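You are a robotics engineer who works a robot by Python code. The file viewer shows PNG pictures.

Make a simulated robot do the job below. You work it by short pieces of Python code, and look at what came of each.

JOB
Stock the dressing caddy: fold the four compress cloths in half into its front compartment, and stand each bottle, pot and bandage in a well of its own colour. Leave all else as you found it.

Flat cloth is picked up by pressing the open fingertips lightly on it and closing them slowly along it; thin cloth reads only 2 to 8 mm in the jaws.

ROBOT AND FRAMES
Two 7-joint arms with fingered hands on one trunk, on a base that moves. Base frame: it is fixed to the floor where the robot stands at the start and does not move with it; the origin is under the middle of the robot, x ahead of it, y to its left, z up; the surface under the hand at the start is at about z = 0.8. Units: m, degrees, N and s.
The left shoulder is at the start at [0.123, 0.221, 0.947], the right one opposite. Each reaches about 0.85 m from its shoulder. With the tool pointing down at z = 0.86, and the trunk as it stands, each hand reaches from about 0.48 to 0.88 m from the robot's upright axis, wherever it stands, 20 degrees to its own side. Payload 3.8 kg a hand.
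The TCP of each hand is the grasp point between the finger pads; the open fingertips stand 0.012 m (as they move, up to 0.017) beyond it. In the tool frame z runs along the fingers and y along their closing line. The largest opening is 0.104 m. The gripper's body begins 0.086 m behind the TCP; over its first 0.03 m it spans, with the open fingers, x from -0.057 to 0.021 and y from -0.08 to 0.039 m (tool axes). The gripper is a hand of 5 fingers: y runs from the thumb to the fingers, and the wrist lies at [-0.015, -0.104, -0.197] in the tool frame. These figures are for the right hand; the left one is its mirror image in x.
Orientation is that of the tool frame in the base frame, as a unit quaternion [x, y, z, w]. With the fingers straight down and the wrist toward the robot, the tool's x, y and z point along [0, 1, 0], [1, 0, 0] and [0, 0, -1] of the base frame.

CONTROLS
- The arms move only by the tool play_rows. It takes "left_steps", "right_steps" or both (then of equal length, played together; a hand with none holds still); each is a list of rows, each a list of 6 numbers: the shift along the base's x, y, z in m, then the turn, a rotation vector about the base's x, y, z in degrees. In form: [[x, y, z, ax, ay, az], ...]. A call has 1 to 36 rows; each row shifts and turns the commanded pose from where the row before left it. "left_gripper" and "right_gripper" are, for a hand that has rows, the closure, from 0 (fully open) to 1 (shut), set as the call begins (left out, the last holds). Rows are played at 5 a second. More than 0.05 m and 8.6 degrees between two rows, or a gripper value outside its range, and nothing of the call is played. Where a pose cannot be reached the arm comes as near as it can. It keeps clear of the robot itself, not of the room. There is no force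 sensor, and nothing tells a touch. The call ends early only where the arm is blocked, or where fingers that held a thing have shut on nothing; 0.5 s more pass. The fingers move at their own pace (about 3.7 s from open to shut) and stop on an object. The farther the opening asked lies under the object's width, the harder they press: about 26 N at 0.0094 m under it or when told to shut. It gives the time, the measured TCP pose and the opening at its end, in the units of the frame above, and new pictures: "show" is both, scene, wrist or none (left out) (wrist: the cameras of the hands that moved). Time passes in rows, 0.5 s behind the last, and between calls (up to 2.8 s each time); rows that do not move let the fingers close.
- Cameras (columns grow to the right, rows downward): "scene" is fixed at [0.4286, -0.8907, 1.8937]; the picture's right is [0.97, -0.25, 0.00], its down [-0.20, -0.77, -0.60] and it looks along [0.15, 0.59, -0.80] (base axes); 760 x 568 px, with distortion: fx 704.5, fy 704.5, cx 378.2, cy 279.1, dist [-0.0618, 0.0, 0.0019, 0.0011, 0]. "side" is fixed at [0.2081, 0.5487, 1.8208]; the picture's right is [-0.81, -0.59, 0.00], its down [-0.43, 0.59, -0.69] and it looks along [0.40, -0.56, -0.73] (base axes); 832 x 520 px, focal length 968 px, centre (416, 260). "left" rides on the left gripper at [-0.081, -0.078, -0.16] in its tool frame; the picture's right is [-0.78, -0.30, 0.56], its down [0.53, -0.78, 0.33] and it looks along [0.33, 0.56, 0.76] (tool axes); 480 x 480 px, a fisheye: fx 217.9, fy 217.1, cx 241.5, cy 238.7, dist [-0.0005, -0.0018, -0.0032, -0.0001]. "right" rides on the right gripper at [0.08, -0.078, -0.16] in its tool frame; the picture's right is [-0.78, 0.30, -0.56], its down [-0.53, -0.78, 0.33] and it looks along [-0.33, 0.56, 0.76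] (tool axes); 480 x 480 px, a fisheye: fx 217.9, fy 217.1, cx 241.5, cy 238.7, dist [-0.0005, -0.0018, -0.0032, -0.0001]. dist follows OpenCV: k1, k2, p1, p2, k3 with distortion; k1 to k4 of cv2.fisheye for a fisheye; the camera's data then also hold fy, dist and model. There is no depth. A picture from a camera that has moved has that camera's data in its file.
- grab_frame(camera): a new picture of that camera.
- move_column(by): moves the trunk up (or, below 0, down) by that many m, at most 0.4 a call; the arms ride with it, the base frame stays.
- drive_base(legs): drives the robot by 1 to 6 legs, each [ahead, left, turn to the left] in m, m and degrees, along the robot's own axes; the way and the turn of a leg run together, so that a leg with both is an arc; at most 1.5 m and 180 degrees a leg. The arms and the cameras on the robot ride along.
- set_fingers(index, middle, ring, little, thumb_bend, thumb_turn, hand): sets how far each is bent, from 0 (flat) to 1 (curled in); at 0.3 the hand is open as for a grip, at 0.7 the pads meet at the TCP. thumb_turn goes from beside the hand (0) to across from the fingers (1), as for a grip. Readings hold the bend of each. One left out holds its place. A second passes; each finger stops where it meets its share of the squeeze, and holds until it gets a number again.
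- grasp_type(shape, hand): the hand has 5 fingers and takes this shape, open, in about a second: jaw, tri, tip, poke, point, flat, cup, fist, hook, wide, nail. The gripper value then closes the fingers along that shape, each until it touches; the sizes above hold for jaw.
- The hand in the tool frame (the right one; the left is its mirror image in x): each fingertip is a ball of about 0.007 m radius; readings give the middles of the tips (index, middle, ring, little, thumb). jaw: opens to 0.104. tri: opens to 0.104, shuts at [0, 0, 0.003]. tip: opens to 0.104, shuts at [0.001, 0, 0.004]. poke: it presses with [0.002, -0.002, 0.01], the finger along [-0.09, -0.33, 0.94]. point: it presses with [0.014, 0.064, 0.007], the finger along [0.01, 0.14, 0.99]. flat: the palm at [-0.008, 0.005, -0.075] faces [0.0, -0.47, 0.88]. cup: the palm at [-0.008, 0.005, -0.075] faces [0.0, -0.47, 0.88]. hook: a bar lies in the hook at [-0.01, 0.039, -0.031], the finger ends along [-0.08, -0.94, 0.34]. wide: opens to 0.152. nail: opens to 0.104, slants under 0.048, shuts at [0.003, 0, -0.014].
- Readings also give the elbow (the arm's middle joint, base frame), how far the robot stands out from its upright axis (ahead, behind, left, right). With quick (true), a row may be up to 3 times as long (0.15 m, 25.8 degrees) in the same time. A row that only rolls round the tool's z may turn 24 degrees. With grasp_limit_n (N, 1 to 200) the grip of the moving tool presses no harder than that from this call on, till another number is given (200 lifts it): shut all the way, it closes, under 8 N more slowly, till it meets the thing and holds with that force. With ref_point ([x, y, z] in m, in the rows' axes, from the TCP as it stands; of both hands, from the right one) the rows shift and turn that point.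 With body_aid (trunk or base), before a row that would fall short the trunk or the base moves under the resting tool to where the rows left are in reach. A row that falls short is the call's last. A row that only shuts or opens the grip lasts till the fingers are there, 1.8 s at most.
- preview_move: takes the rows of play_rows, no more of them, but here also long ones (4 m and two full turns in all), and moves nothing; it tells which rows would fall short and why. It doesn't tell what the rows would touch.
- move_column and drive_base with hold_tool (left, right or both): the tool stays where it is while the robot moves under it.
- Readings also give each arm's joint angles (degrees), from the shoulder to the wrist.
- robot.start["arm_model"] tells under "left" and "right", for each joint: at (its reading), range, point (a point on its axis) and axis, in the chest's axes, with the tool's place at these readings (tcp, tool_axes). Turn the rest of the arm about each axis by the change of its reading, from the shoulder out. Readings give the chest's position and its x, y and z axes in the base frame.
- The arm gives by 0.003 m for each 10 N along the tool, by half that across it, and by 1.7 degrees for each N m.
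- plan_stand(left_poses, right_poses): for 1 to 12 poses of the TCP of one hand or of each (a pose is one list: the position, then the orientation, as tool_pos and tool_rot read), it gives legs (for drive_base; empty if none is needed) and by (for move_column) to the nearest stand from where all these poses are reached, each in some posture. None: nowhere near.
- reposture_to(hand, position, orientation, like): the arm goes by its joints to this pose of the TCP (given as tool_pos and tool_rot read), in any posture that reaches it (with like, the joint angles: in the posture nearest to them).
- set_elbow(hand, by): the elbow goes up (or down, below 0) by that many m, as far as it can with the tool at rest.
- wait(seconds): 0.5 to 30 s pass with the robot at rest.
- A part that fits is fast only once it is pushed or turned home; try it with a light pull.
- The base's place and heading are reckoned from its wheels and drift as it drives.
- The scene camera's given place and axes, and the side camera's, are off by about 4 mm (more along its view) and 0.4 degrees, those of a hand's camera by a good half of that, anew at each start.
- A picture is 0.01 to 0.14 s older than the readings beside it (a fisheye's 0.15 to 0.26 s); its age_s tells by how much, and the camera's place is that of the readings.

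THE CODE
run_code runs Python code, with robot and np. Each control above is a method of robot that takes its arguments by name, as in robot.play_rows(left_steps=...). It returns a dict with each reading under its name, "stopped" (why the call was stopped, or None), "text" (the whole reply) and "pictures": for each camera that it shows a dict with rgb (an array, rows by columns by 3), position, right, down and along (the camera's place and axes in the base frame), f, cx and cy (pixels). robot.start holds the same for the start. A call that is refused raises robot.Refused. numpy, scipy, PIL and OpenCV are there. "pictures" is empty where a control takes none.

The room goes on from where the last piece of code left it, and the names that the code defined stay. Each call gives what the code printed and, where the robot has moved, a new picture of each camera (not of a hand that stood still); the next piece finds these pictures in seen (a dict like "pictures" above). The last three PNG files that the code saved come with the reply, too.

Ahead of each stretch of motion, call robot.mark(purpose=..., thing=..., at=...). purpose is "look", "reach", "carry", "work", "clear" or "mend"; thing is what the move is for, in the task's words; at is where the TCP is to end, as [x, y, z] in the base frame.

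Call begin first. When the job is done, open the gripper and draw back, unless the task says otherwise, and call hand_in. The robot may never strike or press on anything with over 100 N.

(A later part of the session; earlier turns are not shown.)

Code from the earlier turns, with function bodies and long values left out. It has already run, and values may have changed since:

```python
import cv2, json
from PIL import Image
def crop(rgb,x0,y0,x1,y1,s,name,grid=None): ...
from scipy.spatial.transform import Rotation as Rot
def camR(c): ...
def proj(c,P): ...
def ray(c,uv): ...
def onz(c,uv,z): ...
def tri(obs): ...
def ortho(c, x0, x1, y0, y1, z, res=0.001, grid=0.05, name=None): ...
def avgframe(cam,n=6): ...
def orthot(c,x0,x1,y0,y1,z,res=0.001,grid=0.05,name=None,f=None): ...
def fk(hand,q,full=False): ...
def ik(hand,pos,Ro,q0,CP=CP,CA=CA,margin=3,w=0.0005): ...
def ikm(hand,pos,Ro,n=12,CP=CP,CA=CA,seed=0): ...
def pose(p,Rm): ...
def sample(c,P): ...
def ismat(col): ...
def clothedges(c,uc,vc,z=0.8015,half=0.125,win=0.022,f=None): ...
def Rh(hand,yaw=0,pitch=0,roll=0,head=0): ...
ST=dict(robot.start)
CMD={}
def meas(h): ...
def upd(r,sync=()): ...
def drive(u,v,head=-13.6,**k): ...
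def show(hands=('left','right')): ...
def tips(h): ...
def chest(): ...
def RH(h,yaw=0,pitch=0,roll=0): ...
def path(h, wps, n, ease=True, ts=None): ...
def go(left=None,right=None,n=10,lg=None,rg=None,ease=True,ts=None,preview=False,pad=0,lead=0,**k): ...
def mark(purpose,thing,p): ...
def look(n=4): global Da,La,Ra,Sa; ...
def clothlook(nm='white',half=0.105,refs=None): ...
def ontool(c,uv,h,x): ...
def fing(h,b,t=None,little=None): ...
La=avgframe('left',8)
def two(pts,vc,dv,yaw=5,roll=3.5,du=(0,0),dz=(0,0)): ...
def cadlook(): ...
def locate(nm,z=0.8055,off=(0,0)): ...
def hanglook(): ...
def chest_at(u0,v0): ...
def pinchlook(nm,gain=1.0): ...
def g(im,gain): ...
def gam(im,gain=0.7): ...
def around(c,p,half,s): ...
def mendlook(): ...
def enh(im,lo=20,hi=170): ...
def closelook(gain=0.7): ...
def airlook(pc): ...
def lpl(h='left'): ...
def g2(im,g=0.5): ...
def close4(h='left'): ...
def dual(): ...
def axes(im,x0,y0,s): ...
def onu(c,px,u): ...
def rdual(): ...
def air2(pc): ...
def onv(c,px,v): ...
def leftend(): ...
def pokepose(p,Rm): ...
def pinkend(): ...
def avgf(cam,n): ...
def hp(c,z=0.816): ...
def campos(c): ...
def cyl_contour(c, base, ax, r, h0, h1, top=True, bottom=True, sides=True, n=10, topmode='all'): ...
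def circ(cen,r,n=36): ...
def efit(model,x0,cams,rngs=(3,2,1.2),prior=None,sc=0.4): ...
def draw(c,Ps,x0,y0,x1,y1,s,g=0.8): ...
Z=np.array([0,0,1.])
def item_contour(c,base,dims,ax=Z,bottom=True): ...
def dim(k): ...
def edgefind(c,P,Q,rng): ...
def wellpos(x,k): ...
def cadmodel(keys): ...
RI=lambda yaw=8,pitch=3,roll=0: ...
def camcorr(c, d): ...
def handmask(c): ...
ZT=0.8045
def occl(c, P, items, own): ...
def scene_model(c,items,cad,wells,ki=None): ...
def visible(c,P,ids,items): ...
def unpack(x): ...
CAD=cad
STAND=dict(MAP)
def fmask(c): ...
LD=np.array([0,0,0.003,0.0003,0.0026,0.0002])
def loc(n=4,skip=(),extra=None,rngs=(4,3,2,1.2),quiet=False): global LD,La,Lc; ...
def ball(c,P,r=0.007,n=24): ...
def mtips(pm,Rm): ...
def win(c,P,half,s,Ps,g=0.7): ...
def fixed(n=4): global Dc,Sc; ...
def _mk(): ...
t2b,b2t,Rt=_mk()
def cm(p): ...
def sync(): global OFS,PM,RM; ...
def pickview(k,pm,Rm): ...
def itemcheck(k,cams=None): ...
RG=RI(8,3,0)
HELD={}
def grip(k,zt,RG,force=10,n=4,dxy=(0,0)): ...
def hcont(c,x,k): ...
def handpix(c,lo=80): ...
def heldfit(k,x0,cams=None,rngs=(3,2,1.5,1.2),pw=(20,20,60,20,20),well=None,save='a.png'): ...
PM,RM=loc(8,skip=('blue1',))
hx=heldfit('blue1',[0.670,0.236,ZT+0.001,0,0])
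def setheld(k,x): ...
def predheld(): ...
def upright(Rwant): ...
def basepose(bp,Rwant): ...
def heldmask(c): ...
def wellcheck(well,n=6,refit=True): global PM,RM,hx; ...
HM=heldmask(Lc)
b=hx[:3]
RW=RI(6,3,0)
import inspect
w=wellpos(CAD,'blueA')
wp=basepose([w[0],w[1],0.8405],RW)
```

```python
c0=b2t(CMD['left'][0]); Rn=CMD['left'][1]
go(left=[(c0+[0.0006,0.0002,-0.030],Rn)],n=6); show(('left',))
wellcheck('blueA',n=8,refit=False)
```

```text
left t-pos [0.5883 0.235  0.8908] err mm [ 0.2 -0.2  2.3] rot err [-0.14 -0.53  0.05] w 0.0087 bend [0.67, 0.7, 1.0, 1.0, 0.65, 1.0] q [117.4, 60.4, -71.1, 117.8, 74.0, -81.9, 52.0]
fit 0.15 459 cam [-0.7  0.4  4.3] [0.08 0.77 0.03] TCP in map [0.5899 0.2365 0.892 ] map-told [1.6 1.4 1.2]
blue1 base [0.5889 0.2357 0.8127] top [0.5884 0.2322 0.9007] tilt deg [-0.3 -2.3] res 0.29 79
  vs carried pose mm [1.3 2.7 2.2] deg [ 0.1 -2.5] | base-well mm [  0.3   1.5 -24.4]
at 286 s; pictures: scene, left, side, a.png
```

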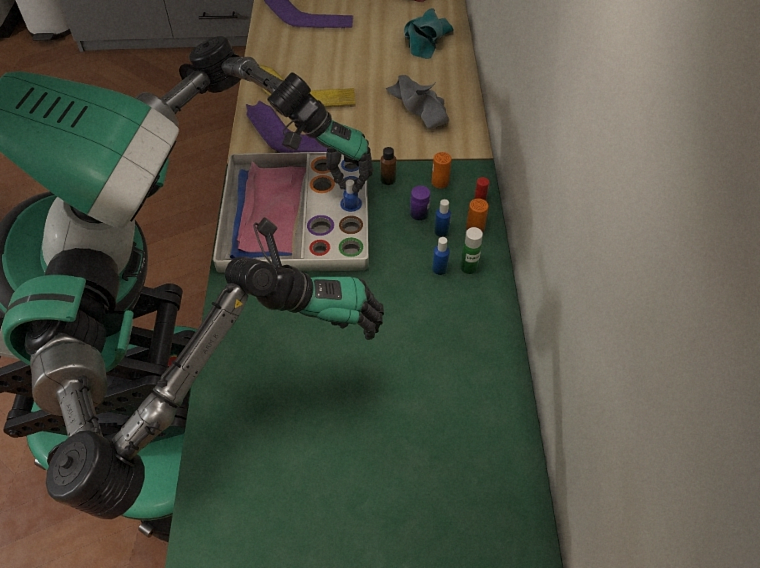

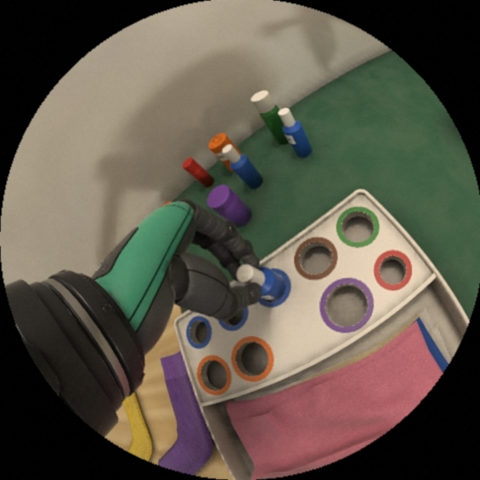

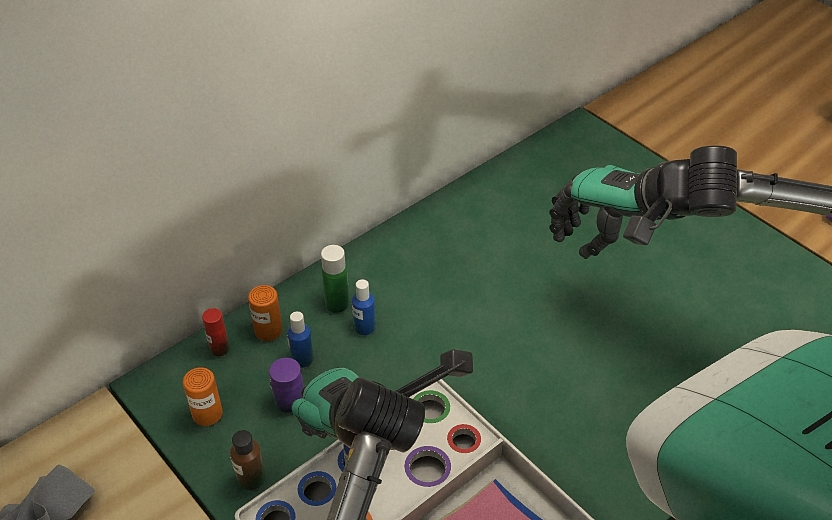

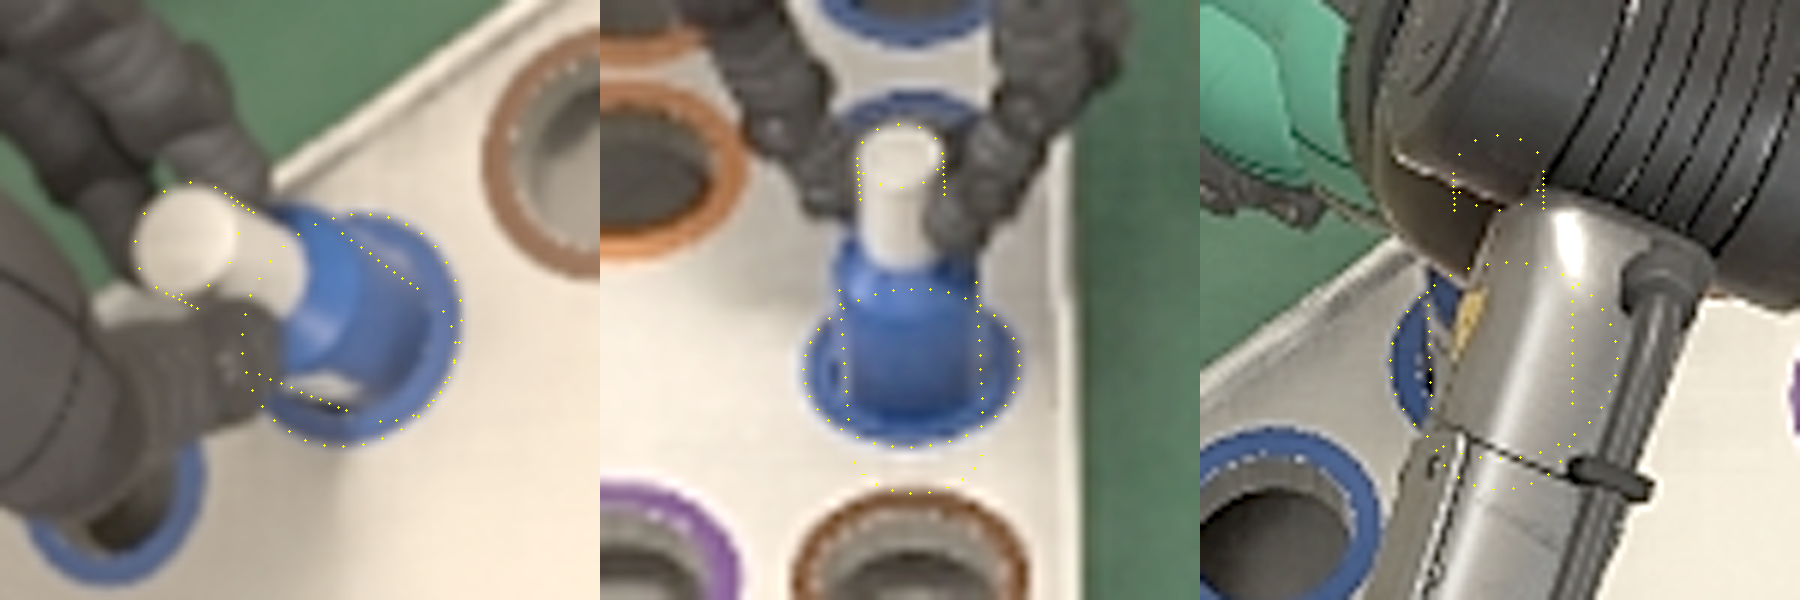

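```python
FLOOR=0.811
def release(well,lg,name):
    k=HELD['k']; w=wellpos(CAD,well); c0=b2t(CMD['left'][0])
    mark('clear',name,c0+[0,0,0.03])
    r=robot.play_rows(left_steps=[[0.]*6],left_gripper=float(lg)); upd(r)
    STAND[k]=np.array([w[0],w[1],FLOOR]); print('released w',ST['left_gripper_width'])
release('blueA',0.72,'blue bottle')
c0=b2t(CMD['left'][0]); Rn=CMD['left'][1]
k='purple'; b=STAND[k]; RG=RI(2,3,0)
OFS=np.array([0.003,0.002,0.002])
mark('reach','purple pot',cm([b[0],b[1],0.860]))
go(left=[(c0+[0,0,0.03],Rn),(c0+[0.045,0,0.04],Rn),(cm([b[0]-0.02,b[1],0.912]),RG),(cm([b[0],b[1],0.888]),RG)],n=13,lg=0.48)
show(('left',)); PM,RM=loc(6); sync(); pickview(k,PM,RM); itemcheck(k); itemcheck('blue1'); print(mtips(PM,RM).round(4))
```

```text
released w 0.0302
left t-pos [0.7278 0.231  0.8865] err mm [0.2 0.5 0.5] rot err [ 0.17 -0.01 -0.08] w 0.0531 bend [0.49, 0.49, 0.95, 0.96, 0.52, 1.0] q [118.7, 40.2, -76.8, 84.9, 65.9, -77.1, 42.1]
fit 0.15 490 cam [-1.6 -0.2  5. ] [0.05 0.69 0.12] TCP in map [0.7286 0.2324 0.8887] map-told [0.8 1.4 2.2]
  purple left [ 0.4 -0.1] 0.27 38 |  purple scene [-0.2 -0.1] 0.29 52 |  purple side [0.1 0.5] 0.21 39 |
  blue1 left [ 0.5 -1.2] 0.36 46 |  blue1 scene [ 0.4 -1.1] 0.22 50 |  blue1 side [ 0.9 -1.6] 0.46 47 |
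[[0.7618 0.2229 0.8859]
 [0.7632 0.2405 0.8858]
 [0.7199 0.2577 0.9434]
 [0.7195 0.2698 0.9507]
 [0.6931 0.2338 0.8841]]
at 291 s; pictures: scene, left, side, a.png
```

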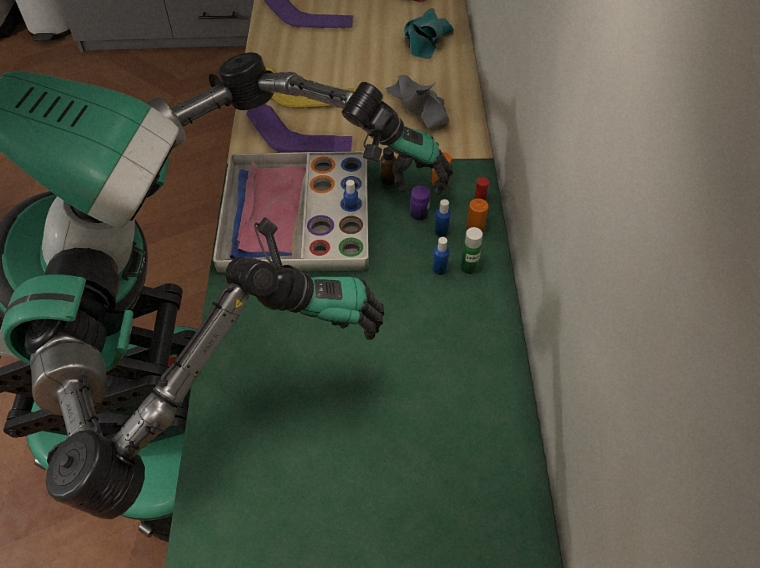

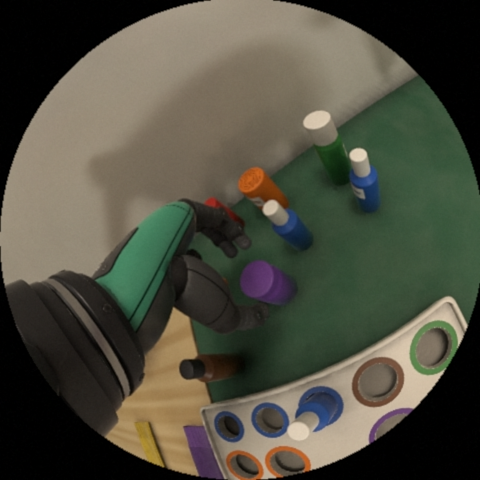

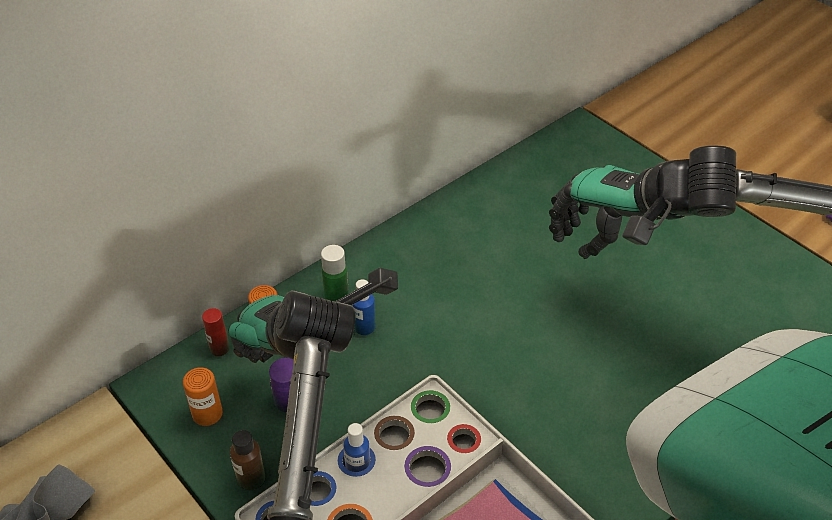

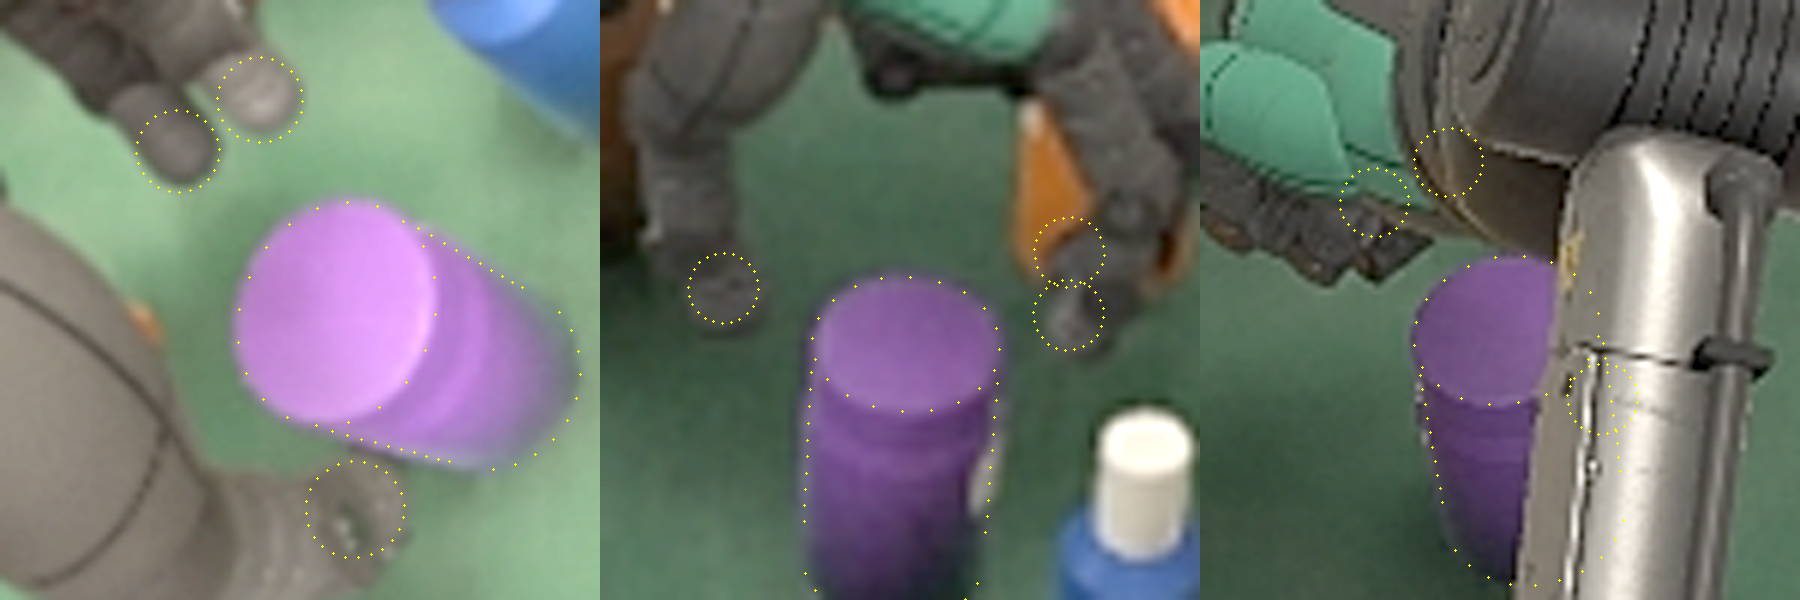

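```python
fixed(16); La2=camcorr(avgframe('left',10),LD)
b=STAND['purple']; out=[]
for c,half,s in((La2,37,8),(Sc,25,12)):
    # marks at heights on the side facing the camera
    d=b2t(np.array(c['position']))-b; d[2]=0; d/=np.linalg.norm(d)
    Ps=np.array([b+d*0.019+[0,0,h] for h in (0.04,0.045,0.05,0.055,0.06,0.064)])
    o=win(c,b+[0,0,0.04],half,s,Ps); out.append(o[:592,:592])
Image.fromarray(np.hstack(out)).save('a.png')
```

```text
at 291 s; pictures: a.png
```

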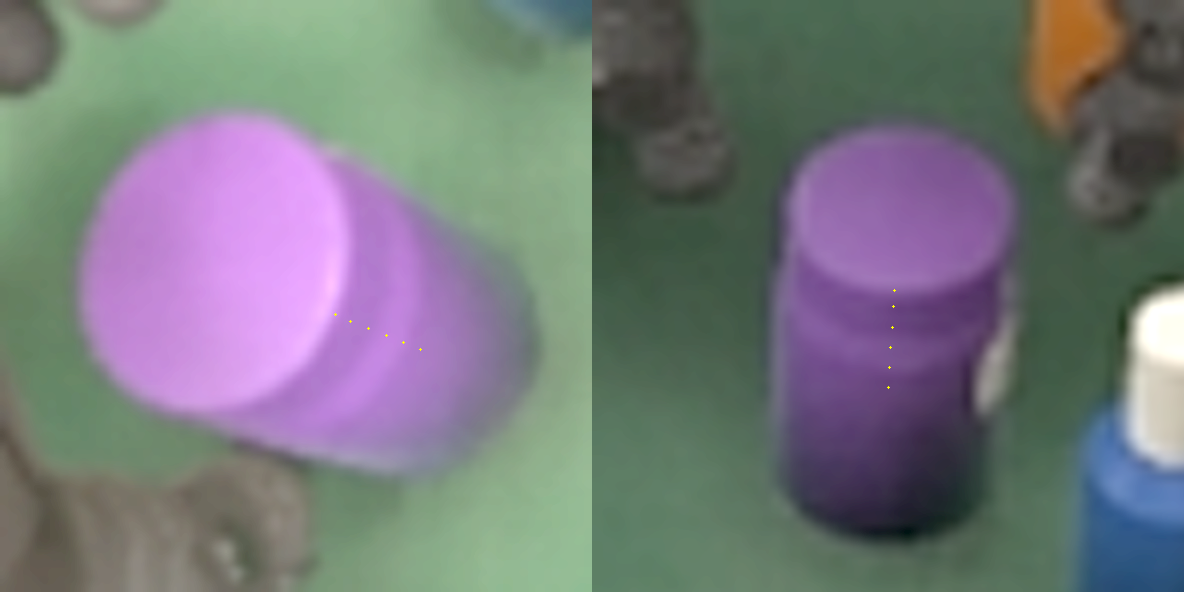

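```python
k='purple'
grip(k,0.862,RG,force=10,n=4,dxy=(0.0005,0))
PM,RM=loc(8,skip=(k,)); sync(); fixed(8); b=STAND[k]
hx=heldfit(k,[b[0],b[1],ZT+0.001,0,0],pw=(20,20,200,40,40)); print(mtips(PM,RM).round(4))
```

```text
left t-pos [0.7305 0.2305 0.8592] err mm [ 0.4 -0.1 -0.1] rot err [ 0.1  -0.1  -0.08] w 0.0322 bend [0.6, 0.59, 0.98, 0.99, 0.57, 1.0] q [115.9, 40.8, -77.5, 86.0, 63.9, -74.7, 43.3]
[[-0.0088, 0.0216, 0.0038], [0.0091, 0.0217, 0.0028], [0.0254, -0.0069, -0.0606], [0.0362, -0.0076, -0.0653], [0.0004, -0.0242, 0.0028]]
fit 0.18 421 cam [-0.7 -0.4  2.9] [0.01 0.67 0.06] TCP in map [0.7323 0.2315 0.8592] map-told [1.8 1.  0. ]
purple base [0.7311 0.2314 0.8053] top [0.7319 0.2323 0.8693] tilt deg [0.8 0.8] res 0.2 71
[[0.7537 0.2219 0.8563]
 [0.7544 0.2398 0.8574]
 [0.7237 0.2571 0.9195]
 [0.7232 0.268  0.9242]
 [0.7083 0.2328 0.8554]]
at 294 s; pictures: scene, left, side, a.png
```

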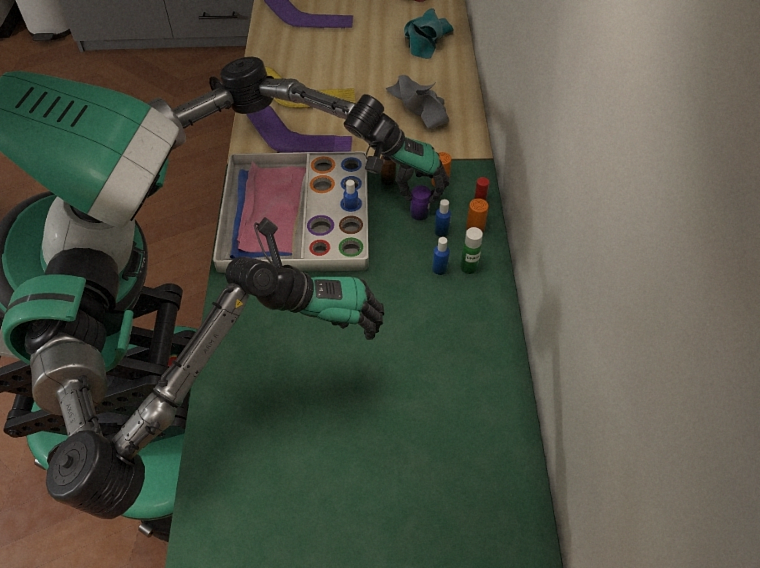

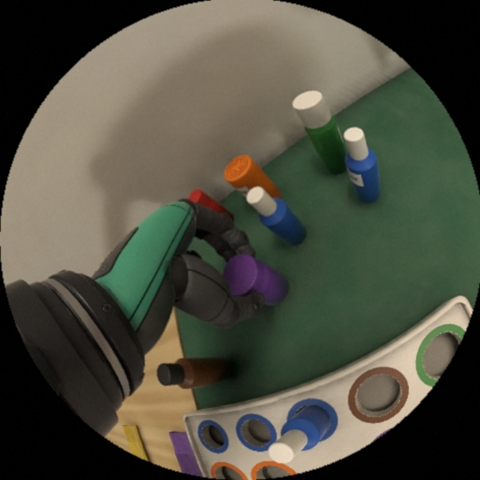

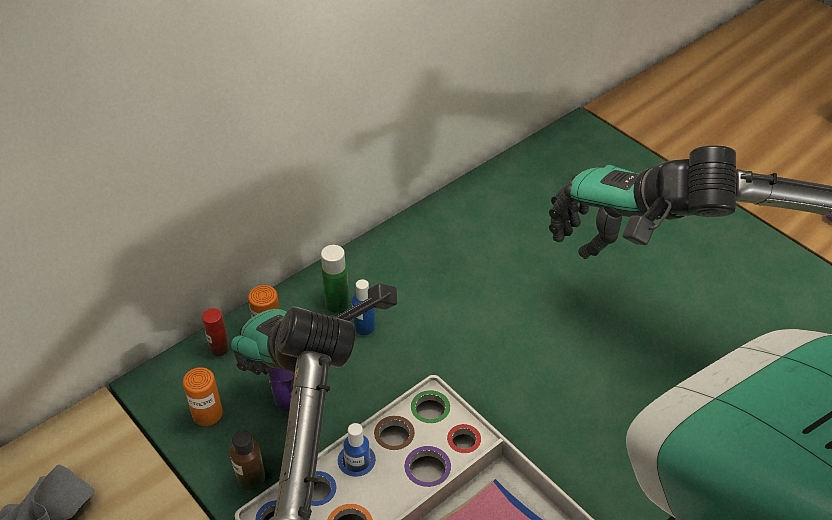

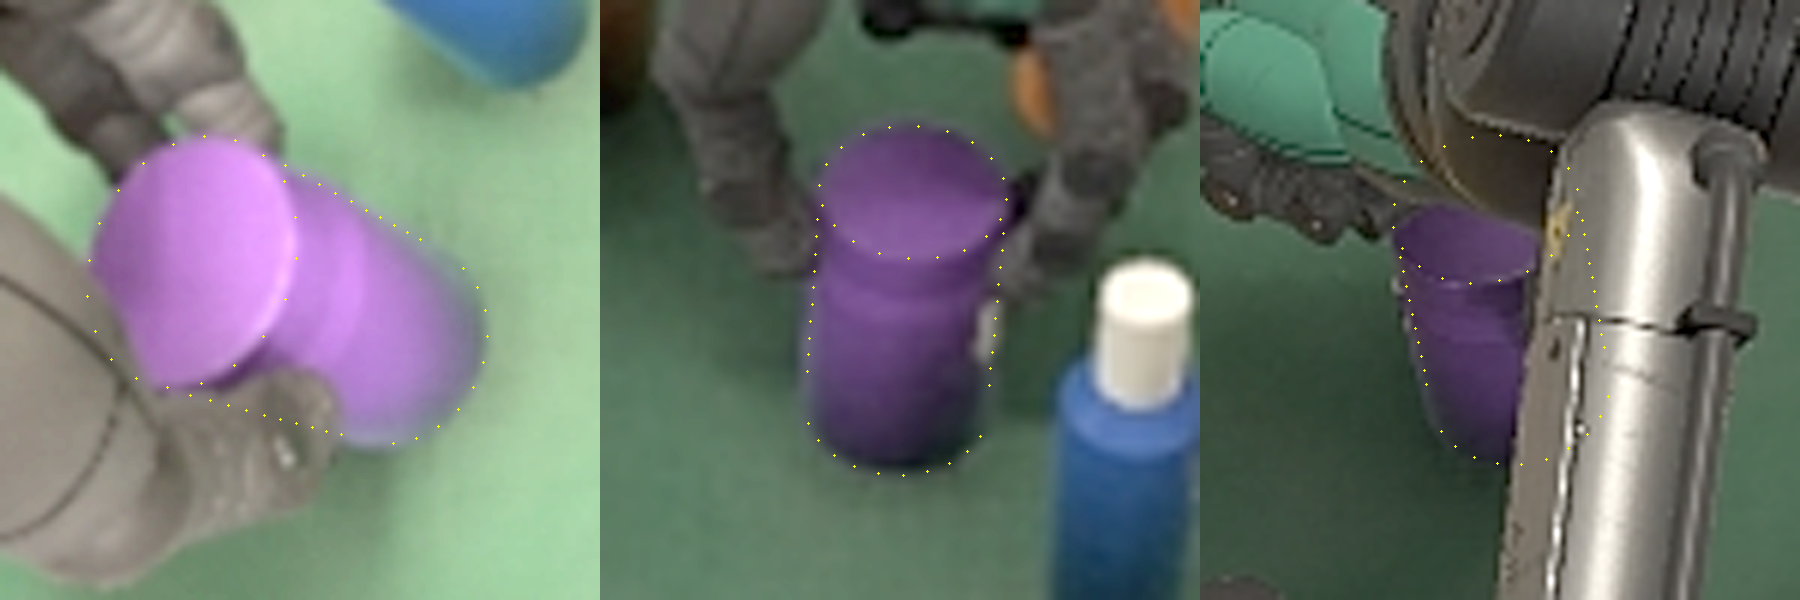

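```python
setheld(k,hx); HM=heldmask(Lc); del STAND[k]
RW=RI(2,3,0); w=wellpos(CAD,'purple'); b=hx[:3]
wp0=basepose([b[0],b[1],0.825],RG)
OFS=np.array([0.003,0.002,0.0025])
wps=[wp0,basepose([0.695,0.214,0.864],RW),basepose([0.60,0.180,0.872],RW),basepose([w[0]+0.006,w[1],0.862],RW),basepose([w[0],w[1],0.8425],RW)]
mark('carry','purple pot',basepose([w[0],w[1],FLOOR],RW)[0])
go(left=wps,n=17); show(('left',))
wellcheck('purple',n=10,refit=False)
```

```text
left t-pos [0.525  0.1739 0.8943] err mm [0.2 0.4 0.3] rot err [-0.12 -0.1  -0.  ] w 0.0304 bend [0.59, 0.59, 1.0, 1.0, 0.57, 1.0] q [123.3, 52.0, -73.4, 129.6, 70.6, -94.3, 71.7]
fit 0.15 351 cam [-1.2 -0.2  8.8] [-0.05  0.89  0.01] TCP in map [0.5259 0.1749 0.8999] map-told [0.9 0.9 5.6]
purple base [0.5266 0.1768 0.8418] top [0.5255 0.1751 0.9058] tilt deg [-0.9 -1.5] res 0.24 69
  vs carried pose mm [ 1.3  1.6 -4.1] deg [-1.1 -1.8] | base-well mm [-0.7  0.6  4.6]
at 298 s; pictures: scene, left, side, a.png
```

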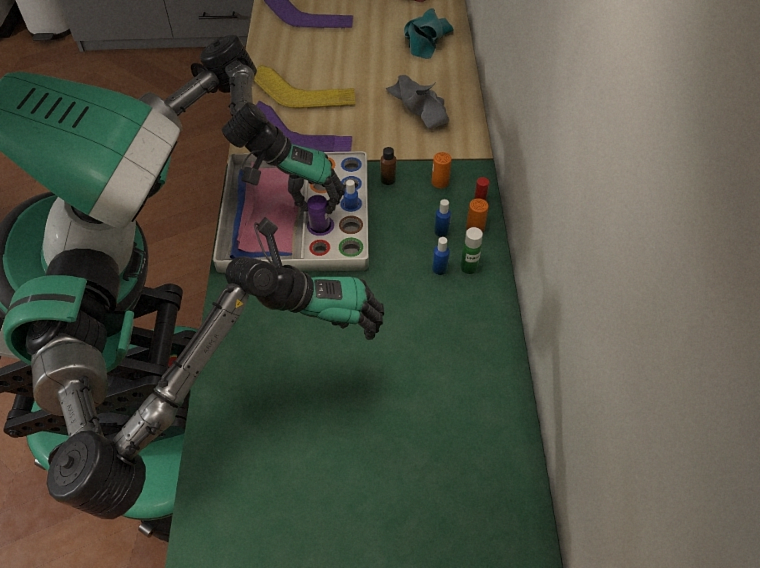

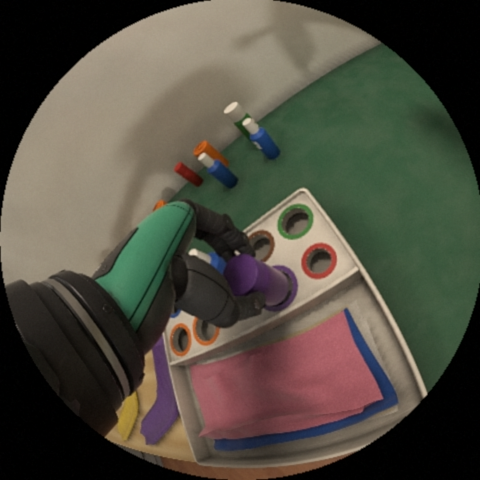

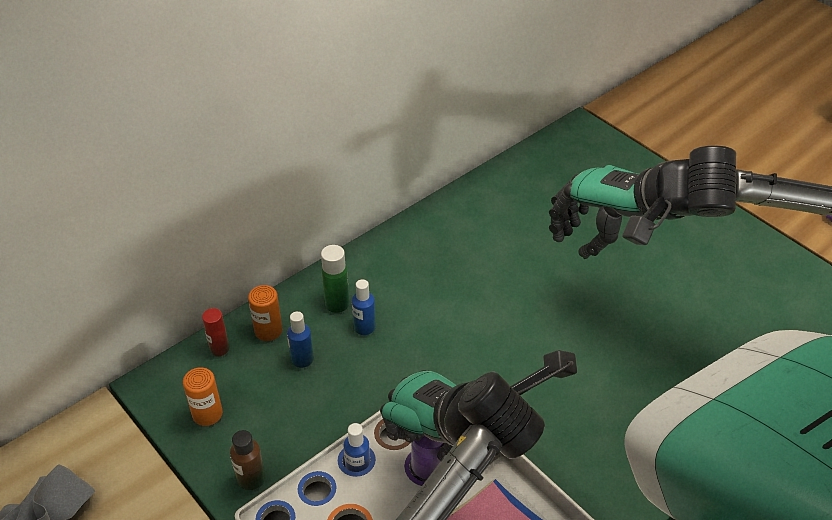

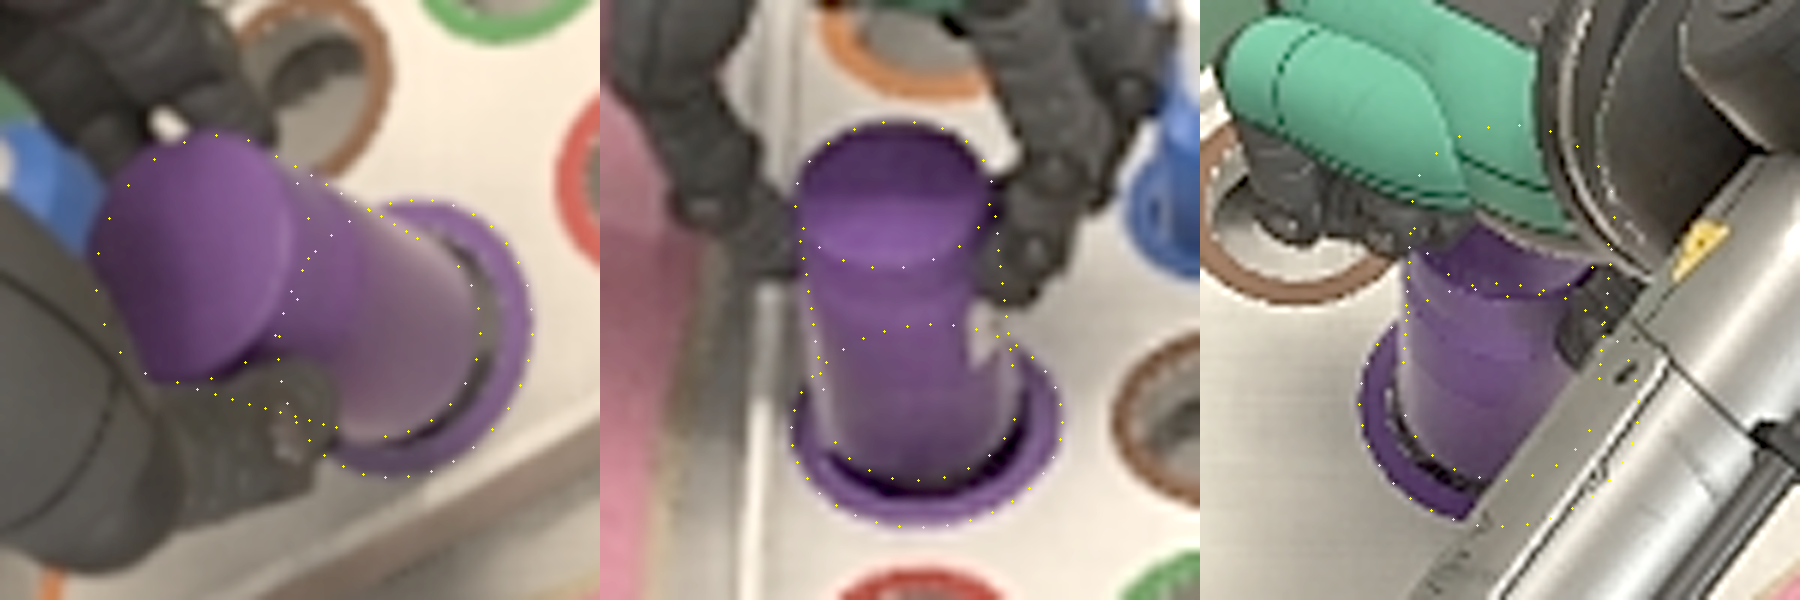

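```python
c0=b2t(CMD['left'][0]); Rn=CMD['left'][1]
go(left=[(c0+[0.0012,0.0,-0.0295],Rn)],n=6); show(('left',))
wellcheck('purple',n=6,refit=False)
```

```text
left t-pos [0.5261 0.1738 0.8649] err mm [0.1 0.2 0.4] rot err [-0.12 -0.1  -0.  ] w 0.0304 bend [0.59, 0.59, 1.0, 1.0, 0.57, 1.0] q [119.9, 53.0, -75.4, 131.7, 66.3, -92.2, 73.1]
fit 0.17 342 cam [-1.9 -0.   6.7] [-0.04  0.82  0.04] TCP in map [0.5263 0.175  0.8685] map-told [0.3 1.2 3.6]
purple base [0.524  0.1757 0.8147] top [0.5263 0.1733 0.8786] tilt deg [ 2.  -2.2] res 0.3 67
  vs carried pose mm [-1.7  0.4  0.1] deg [ 1.9 -2.4] | base-well mm [ -3.3  -0.5 -22.5]
at 299 s; pictures: scene, left, side, a.png
```

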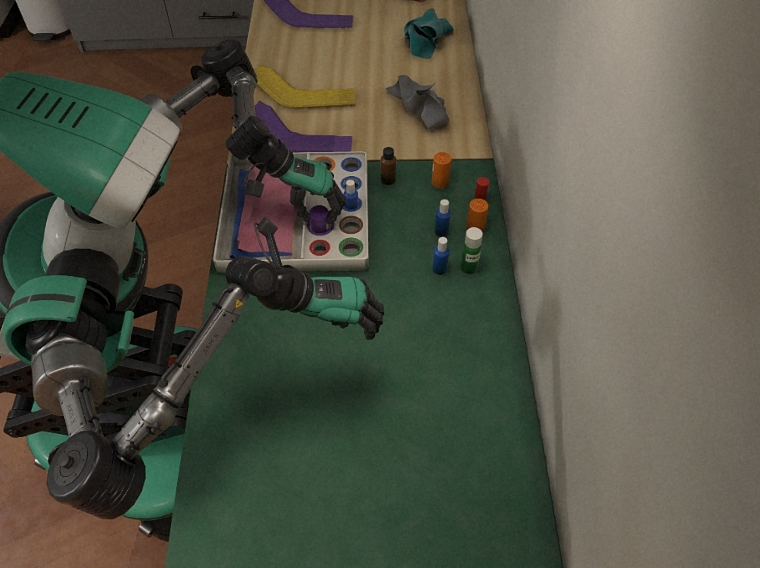

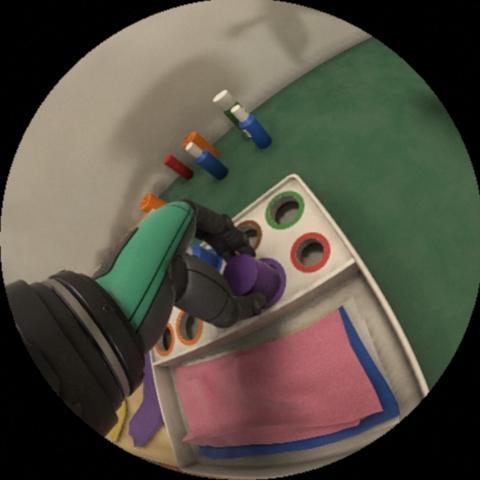

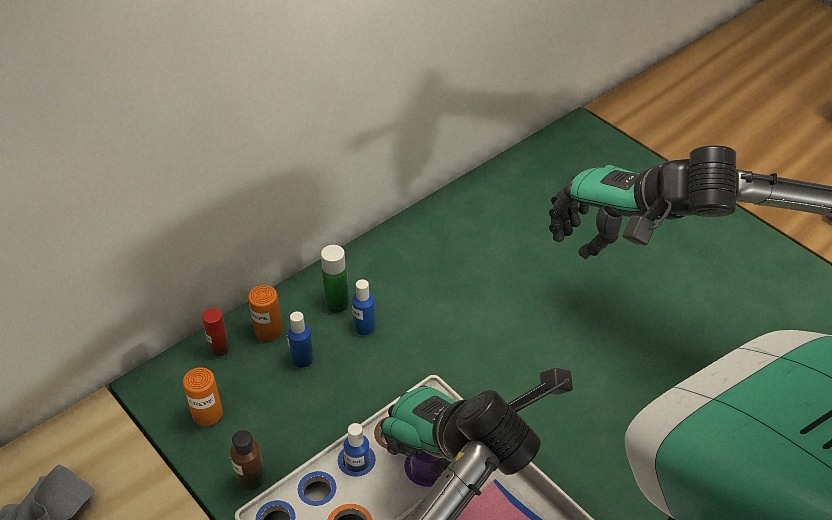

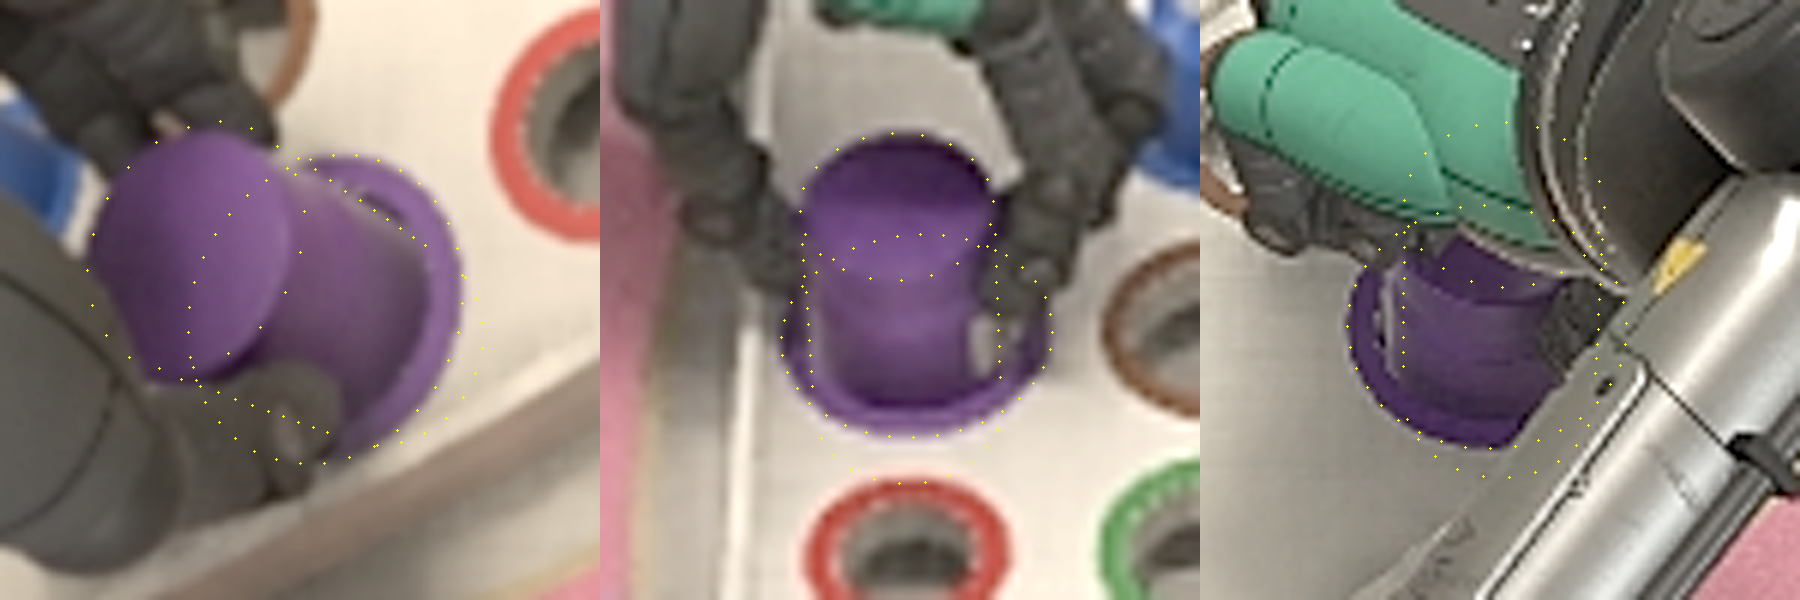

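```python
c0=b2t(CMD['left'][0]); Rn=CMD['left'][1]
go(left=[(c0+[0.0005,0.0003,-0.003],Rn)],n=1); show(('left',))
release('purple',0.50,'purple pot')
c0=b2t(CMD['left'][0])
k='orange1'; b=STAND[k]; RG=RI(6,6,0)
OFS=np.array([0.001,0.0015,0.0015])
mark('reach','orange bandage',cm([b[0],b[1],0.866]))
go(left=[(c0+[0,0,0.03],Rn),(c0+[0.025,0.008,0.064],Rn),(cm([0.67,0.26,0.938]),RG),(cm([b[0]-0.016,b[1]-0.006,0.915]),RG),(cm([b[0],b[1],0.894]),RG)],n=17,lg=0.48)
show(('left',)); PM,RM=loc(6); sync(); pickview(k,PM,RM); itemcheck(k); itemcheck('purple'); print(mtips(PM,RM).round(4))
```

```text
left t-pos [0.5263 0.1738 0.8639] err mm [-0.2 -0.1  2.4] rot err [-0.1  -0.26 -0.  ] w 0.0304 bend [0.59, 0.59, 1.0, 1.0, 0.57, 1.0] q [119.7, 53.1, -75.5, 131.7, 66.1, -92.0, 73.1]
released w 0.051
left t-pos [0.7813 0.3225 0.8928] err mm [0.2 0.6 0.3] rot err [-0.12  0.07  0.03] w 0.0531 bend [0.49, 0.49, 0.95, 0.96, 0.5, 1.0] q [117.4, 42.3, -73.6, 68.9, 71.4, -68.4, 20.4]
fit 0.31 359 cam [-0.4  0.   3.6] [0.   0.8  0.04] TCP in map [0.7833 0.3235 0.8934] map-told [2.  1.  0.6]
  orange1 left [ 0.2 -0.4] 0.23 42 |  orange1 scene [-0.3  0.3] 0.29 52 |  orange1 side [0.3 0.5] 0.35 32 |
  purple left [0. 0.] 0.0 2 |  purple scene [0.1 1.2] 0.22 44 |  purple side [ 0.5 -0.2] 0.36 46 |
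[[0.8165 0.3119 0.8929]
 [0.818  0.3281 0.8929]
 [0.7734 0.3501 0.9477]
 [0.7734 0.3601 0.9544]
 [0.7487 0.3282 0.8877]]
at 305 s; pictures: scene, left, side, a.png
```

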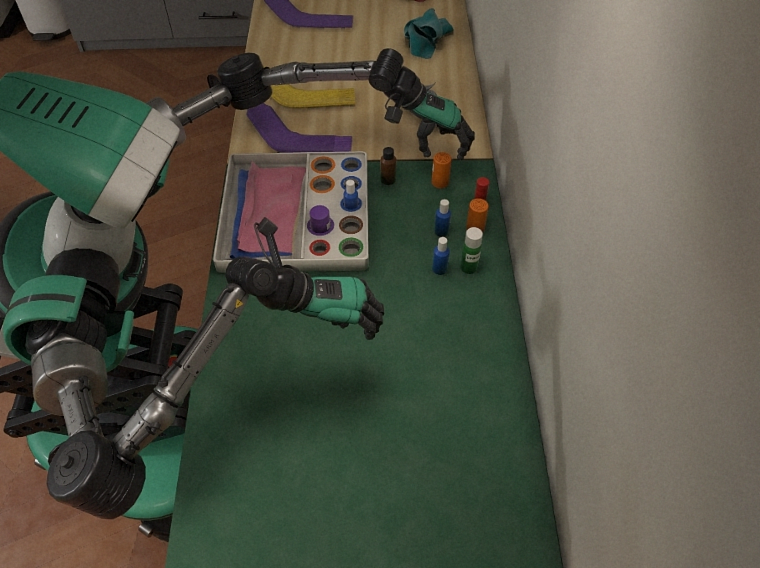

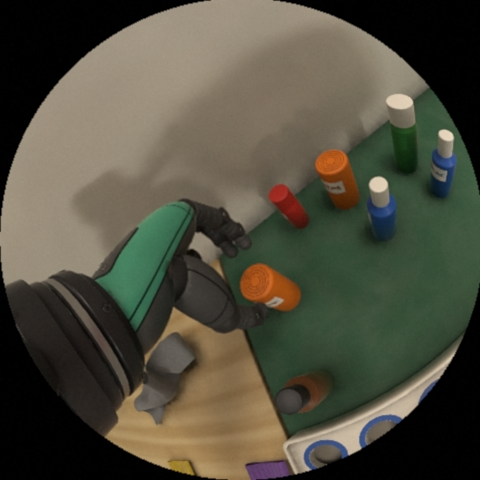

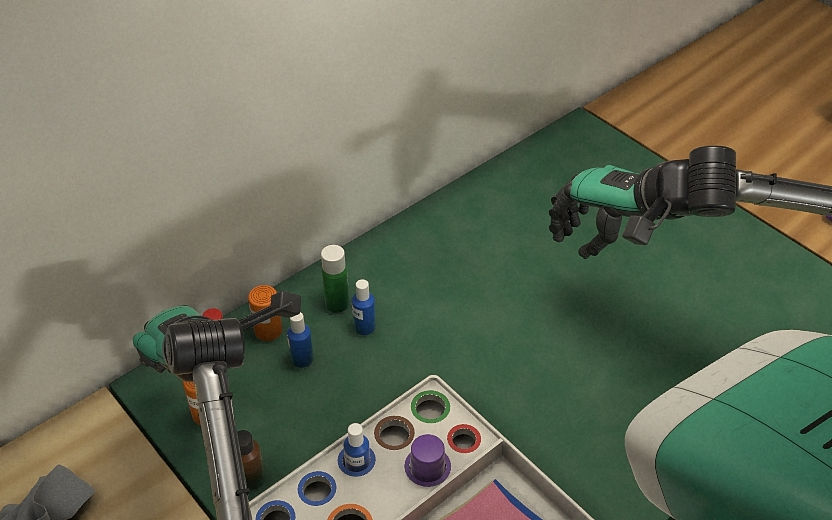

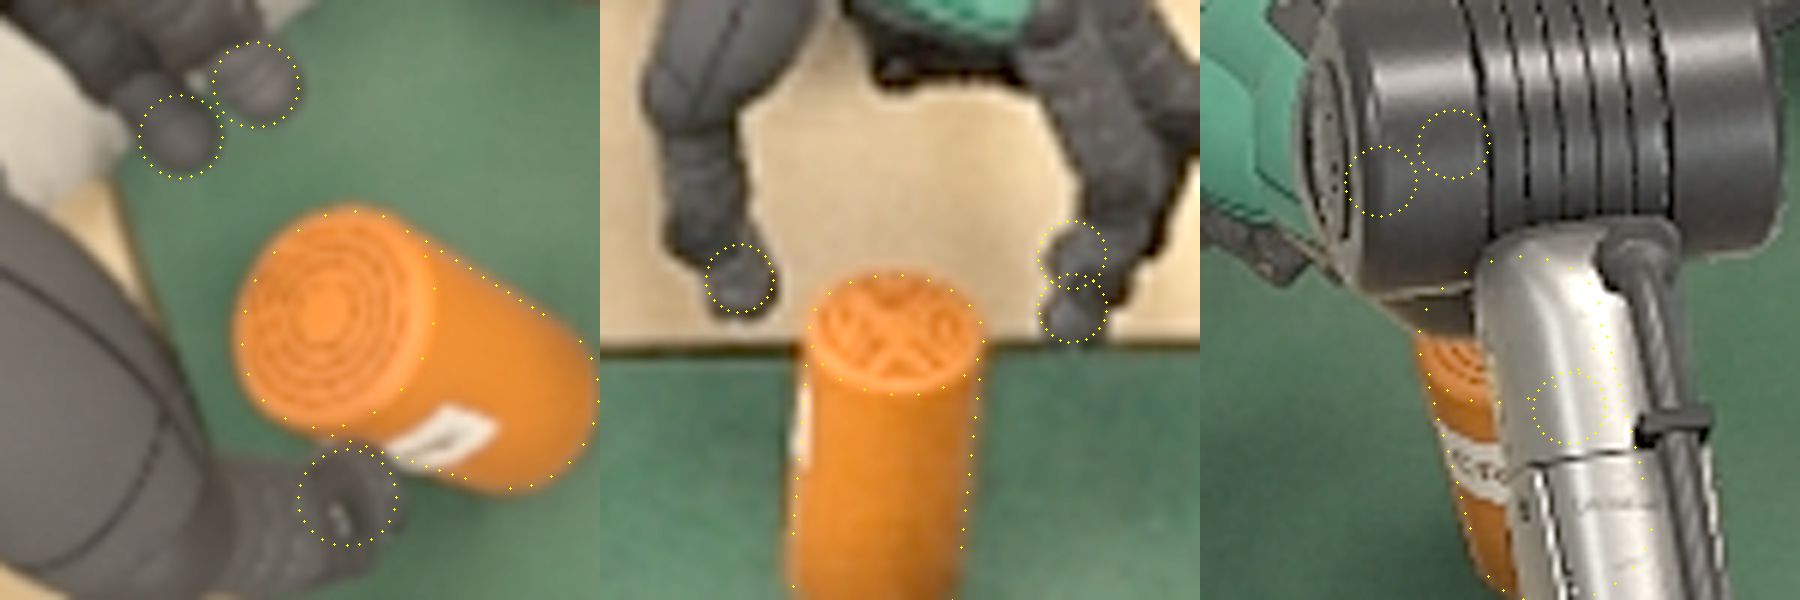

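```python
k='orange1'
grip(k,0.866,RG,force=10,n=4,dxy=(0.0005,0))
PM,RM=loc(8,skip=(k,)); sync(); fixed(8); b=STAND[k]
hx=heldfit(k,[b[0],b[1],ZT+0.001,0,0],pw=(20,20,200,40,40)); print(mtips(PM,RM).round(4))
```

```text
left t-pos [0.7799 0.3224 0.8652] err mm [-0.5  0.7  0.1] rot err [-0.12  0.07  0.03] w 0.0287 bend [0.59, 0.59, 0.98, 0.99, 0.57, 1.0] q [114.4, 43.8, -73.9, 71.5, 69.9, -65.9, 22.0]
[[-0.0097, 0.0198, 0.005], [0.0095, 0.0207, 0.004], [0.0255, -0.0068, -0.0606], [0.0356, -0.0081, -0.0658], [0.0001, -0.0246, 0.0036]]
fit 0.29 287 cam [-0.1  0.   2.3] [0.03 0.68 0.09] TCP in map [0.7824 0.3236 0.8648] map-told [ 2.6  1.2 -0.4]
orange1 base [0.7816 0.3234 0.8056] top [0.7814 0.323  0.8766] tilt deg [-0.2 -0.3] res 0.21 88
[[0.8015 0.3119 0.8617]
 [0.8043 0.3309 0.8627]
 [0.7728 0.3504 0.9244]
 [0.7721 0.3607 0.9295]
 [0.7584 0.3262 0.8589]]
at 308 s; pictures: scene, left, side, a.png
```

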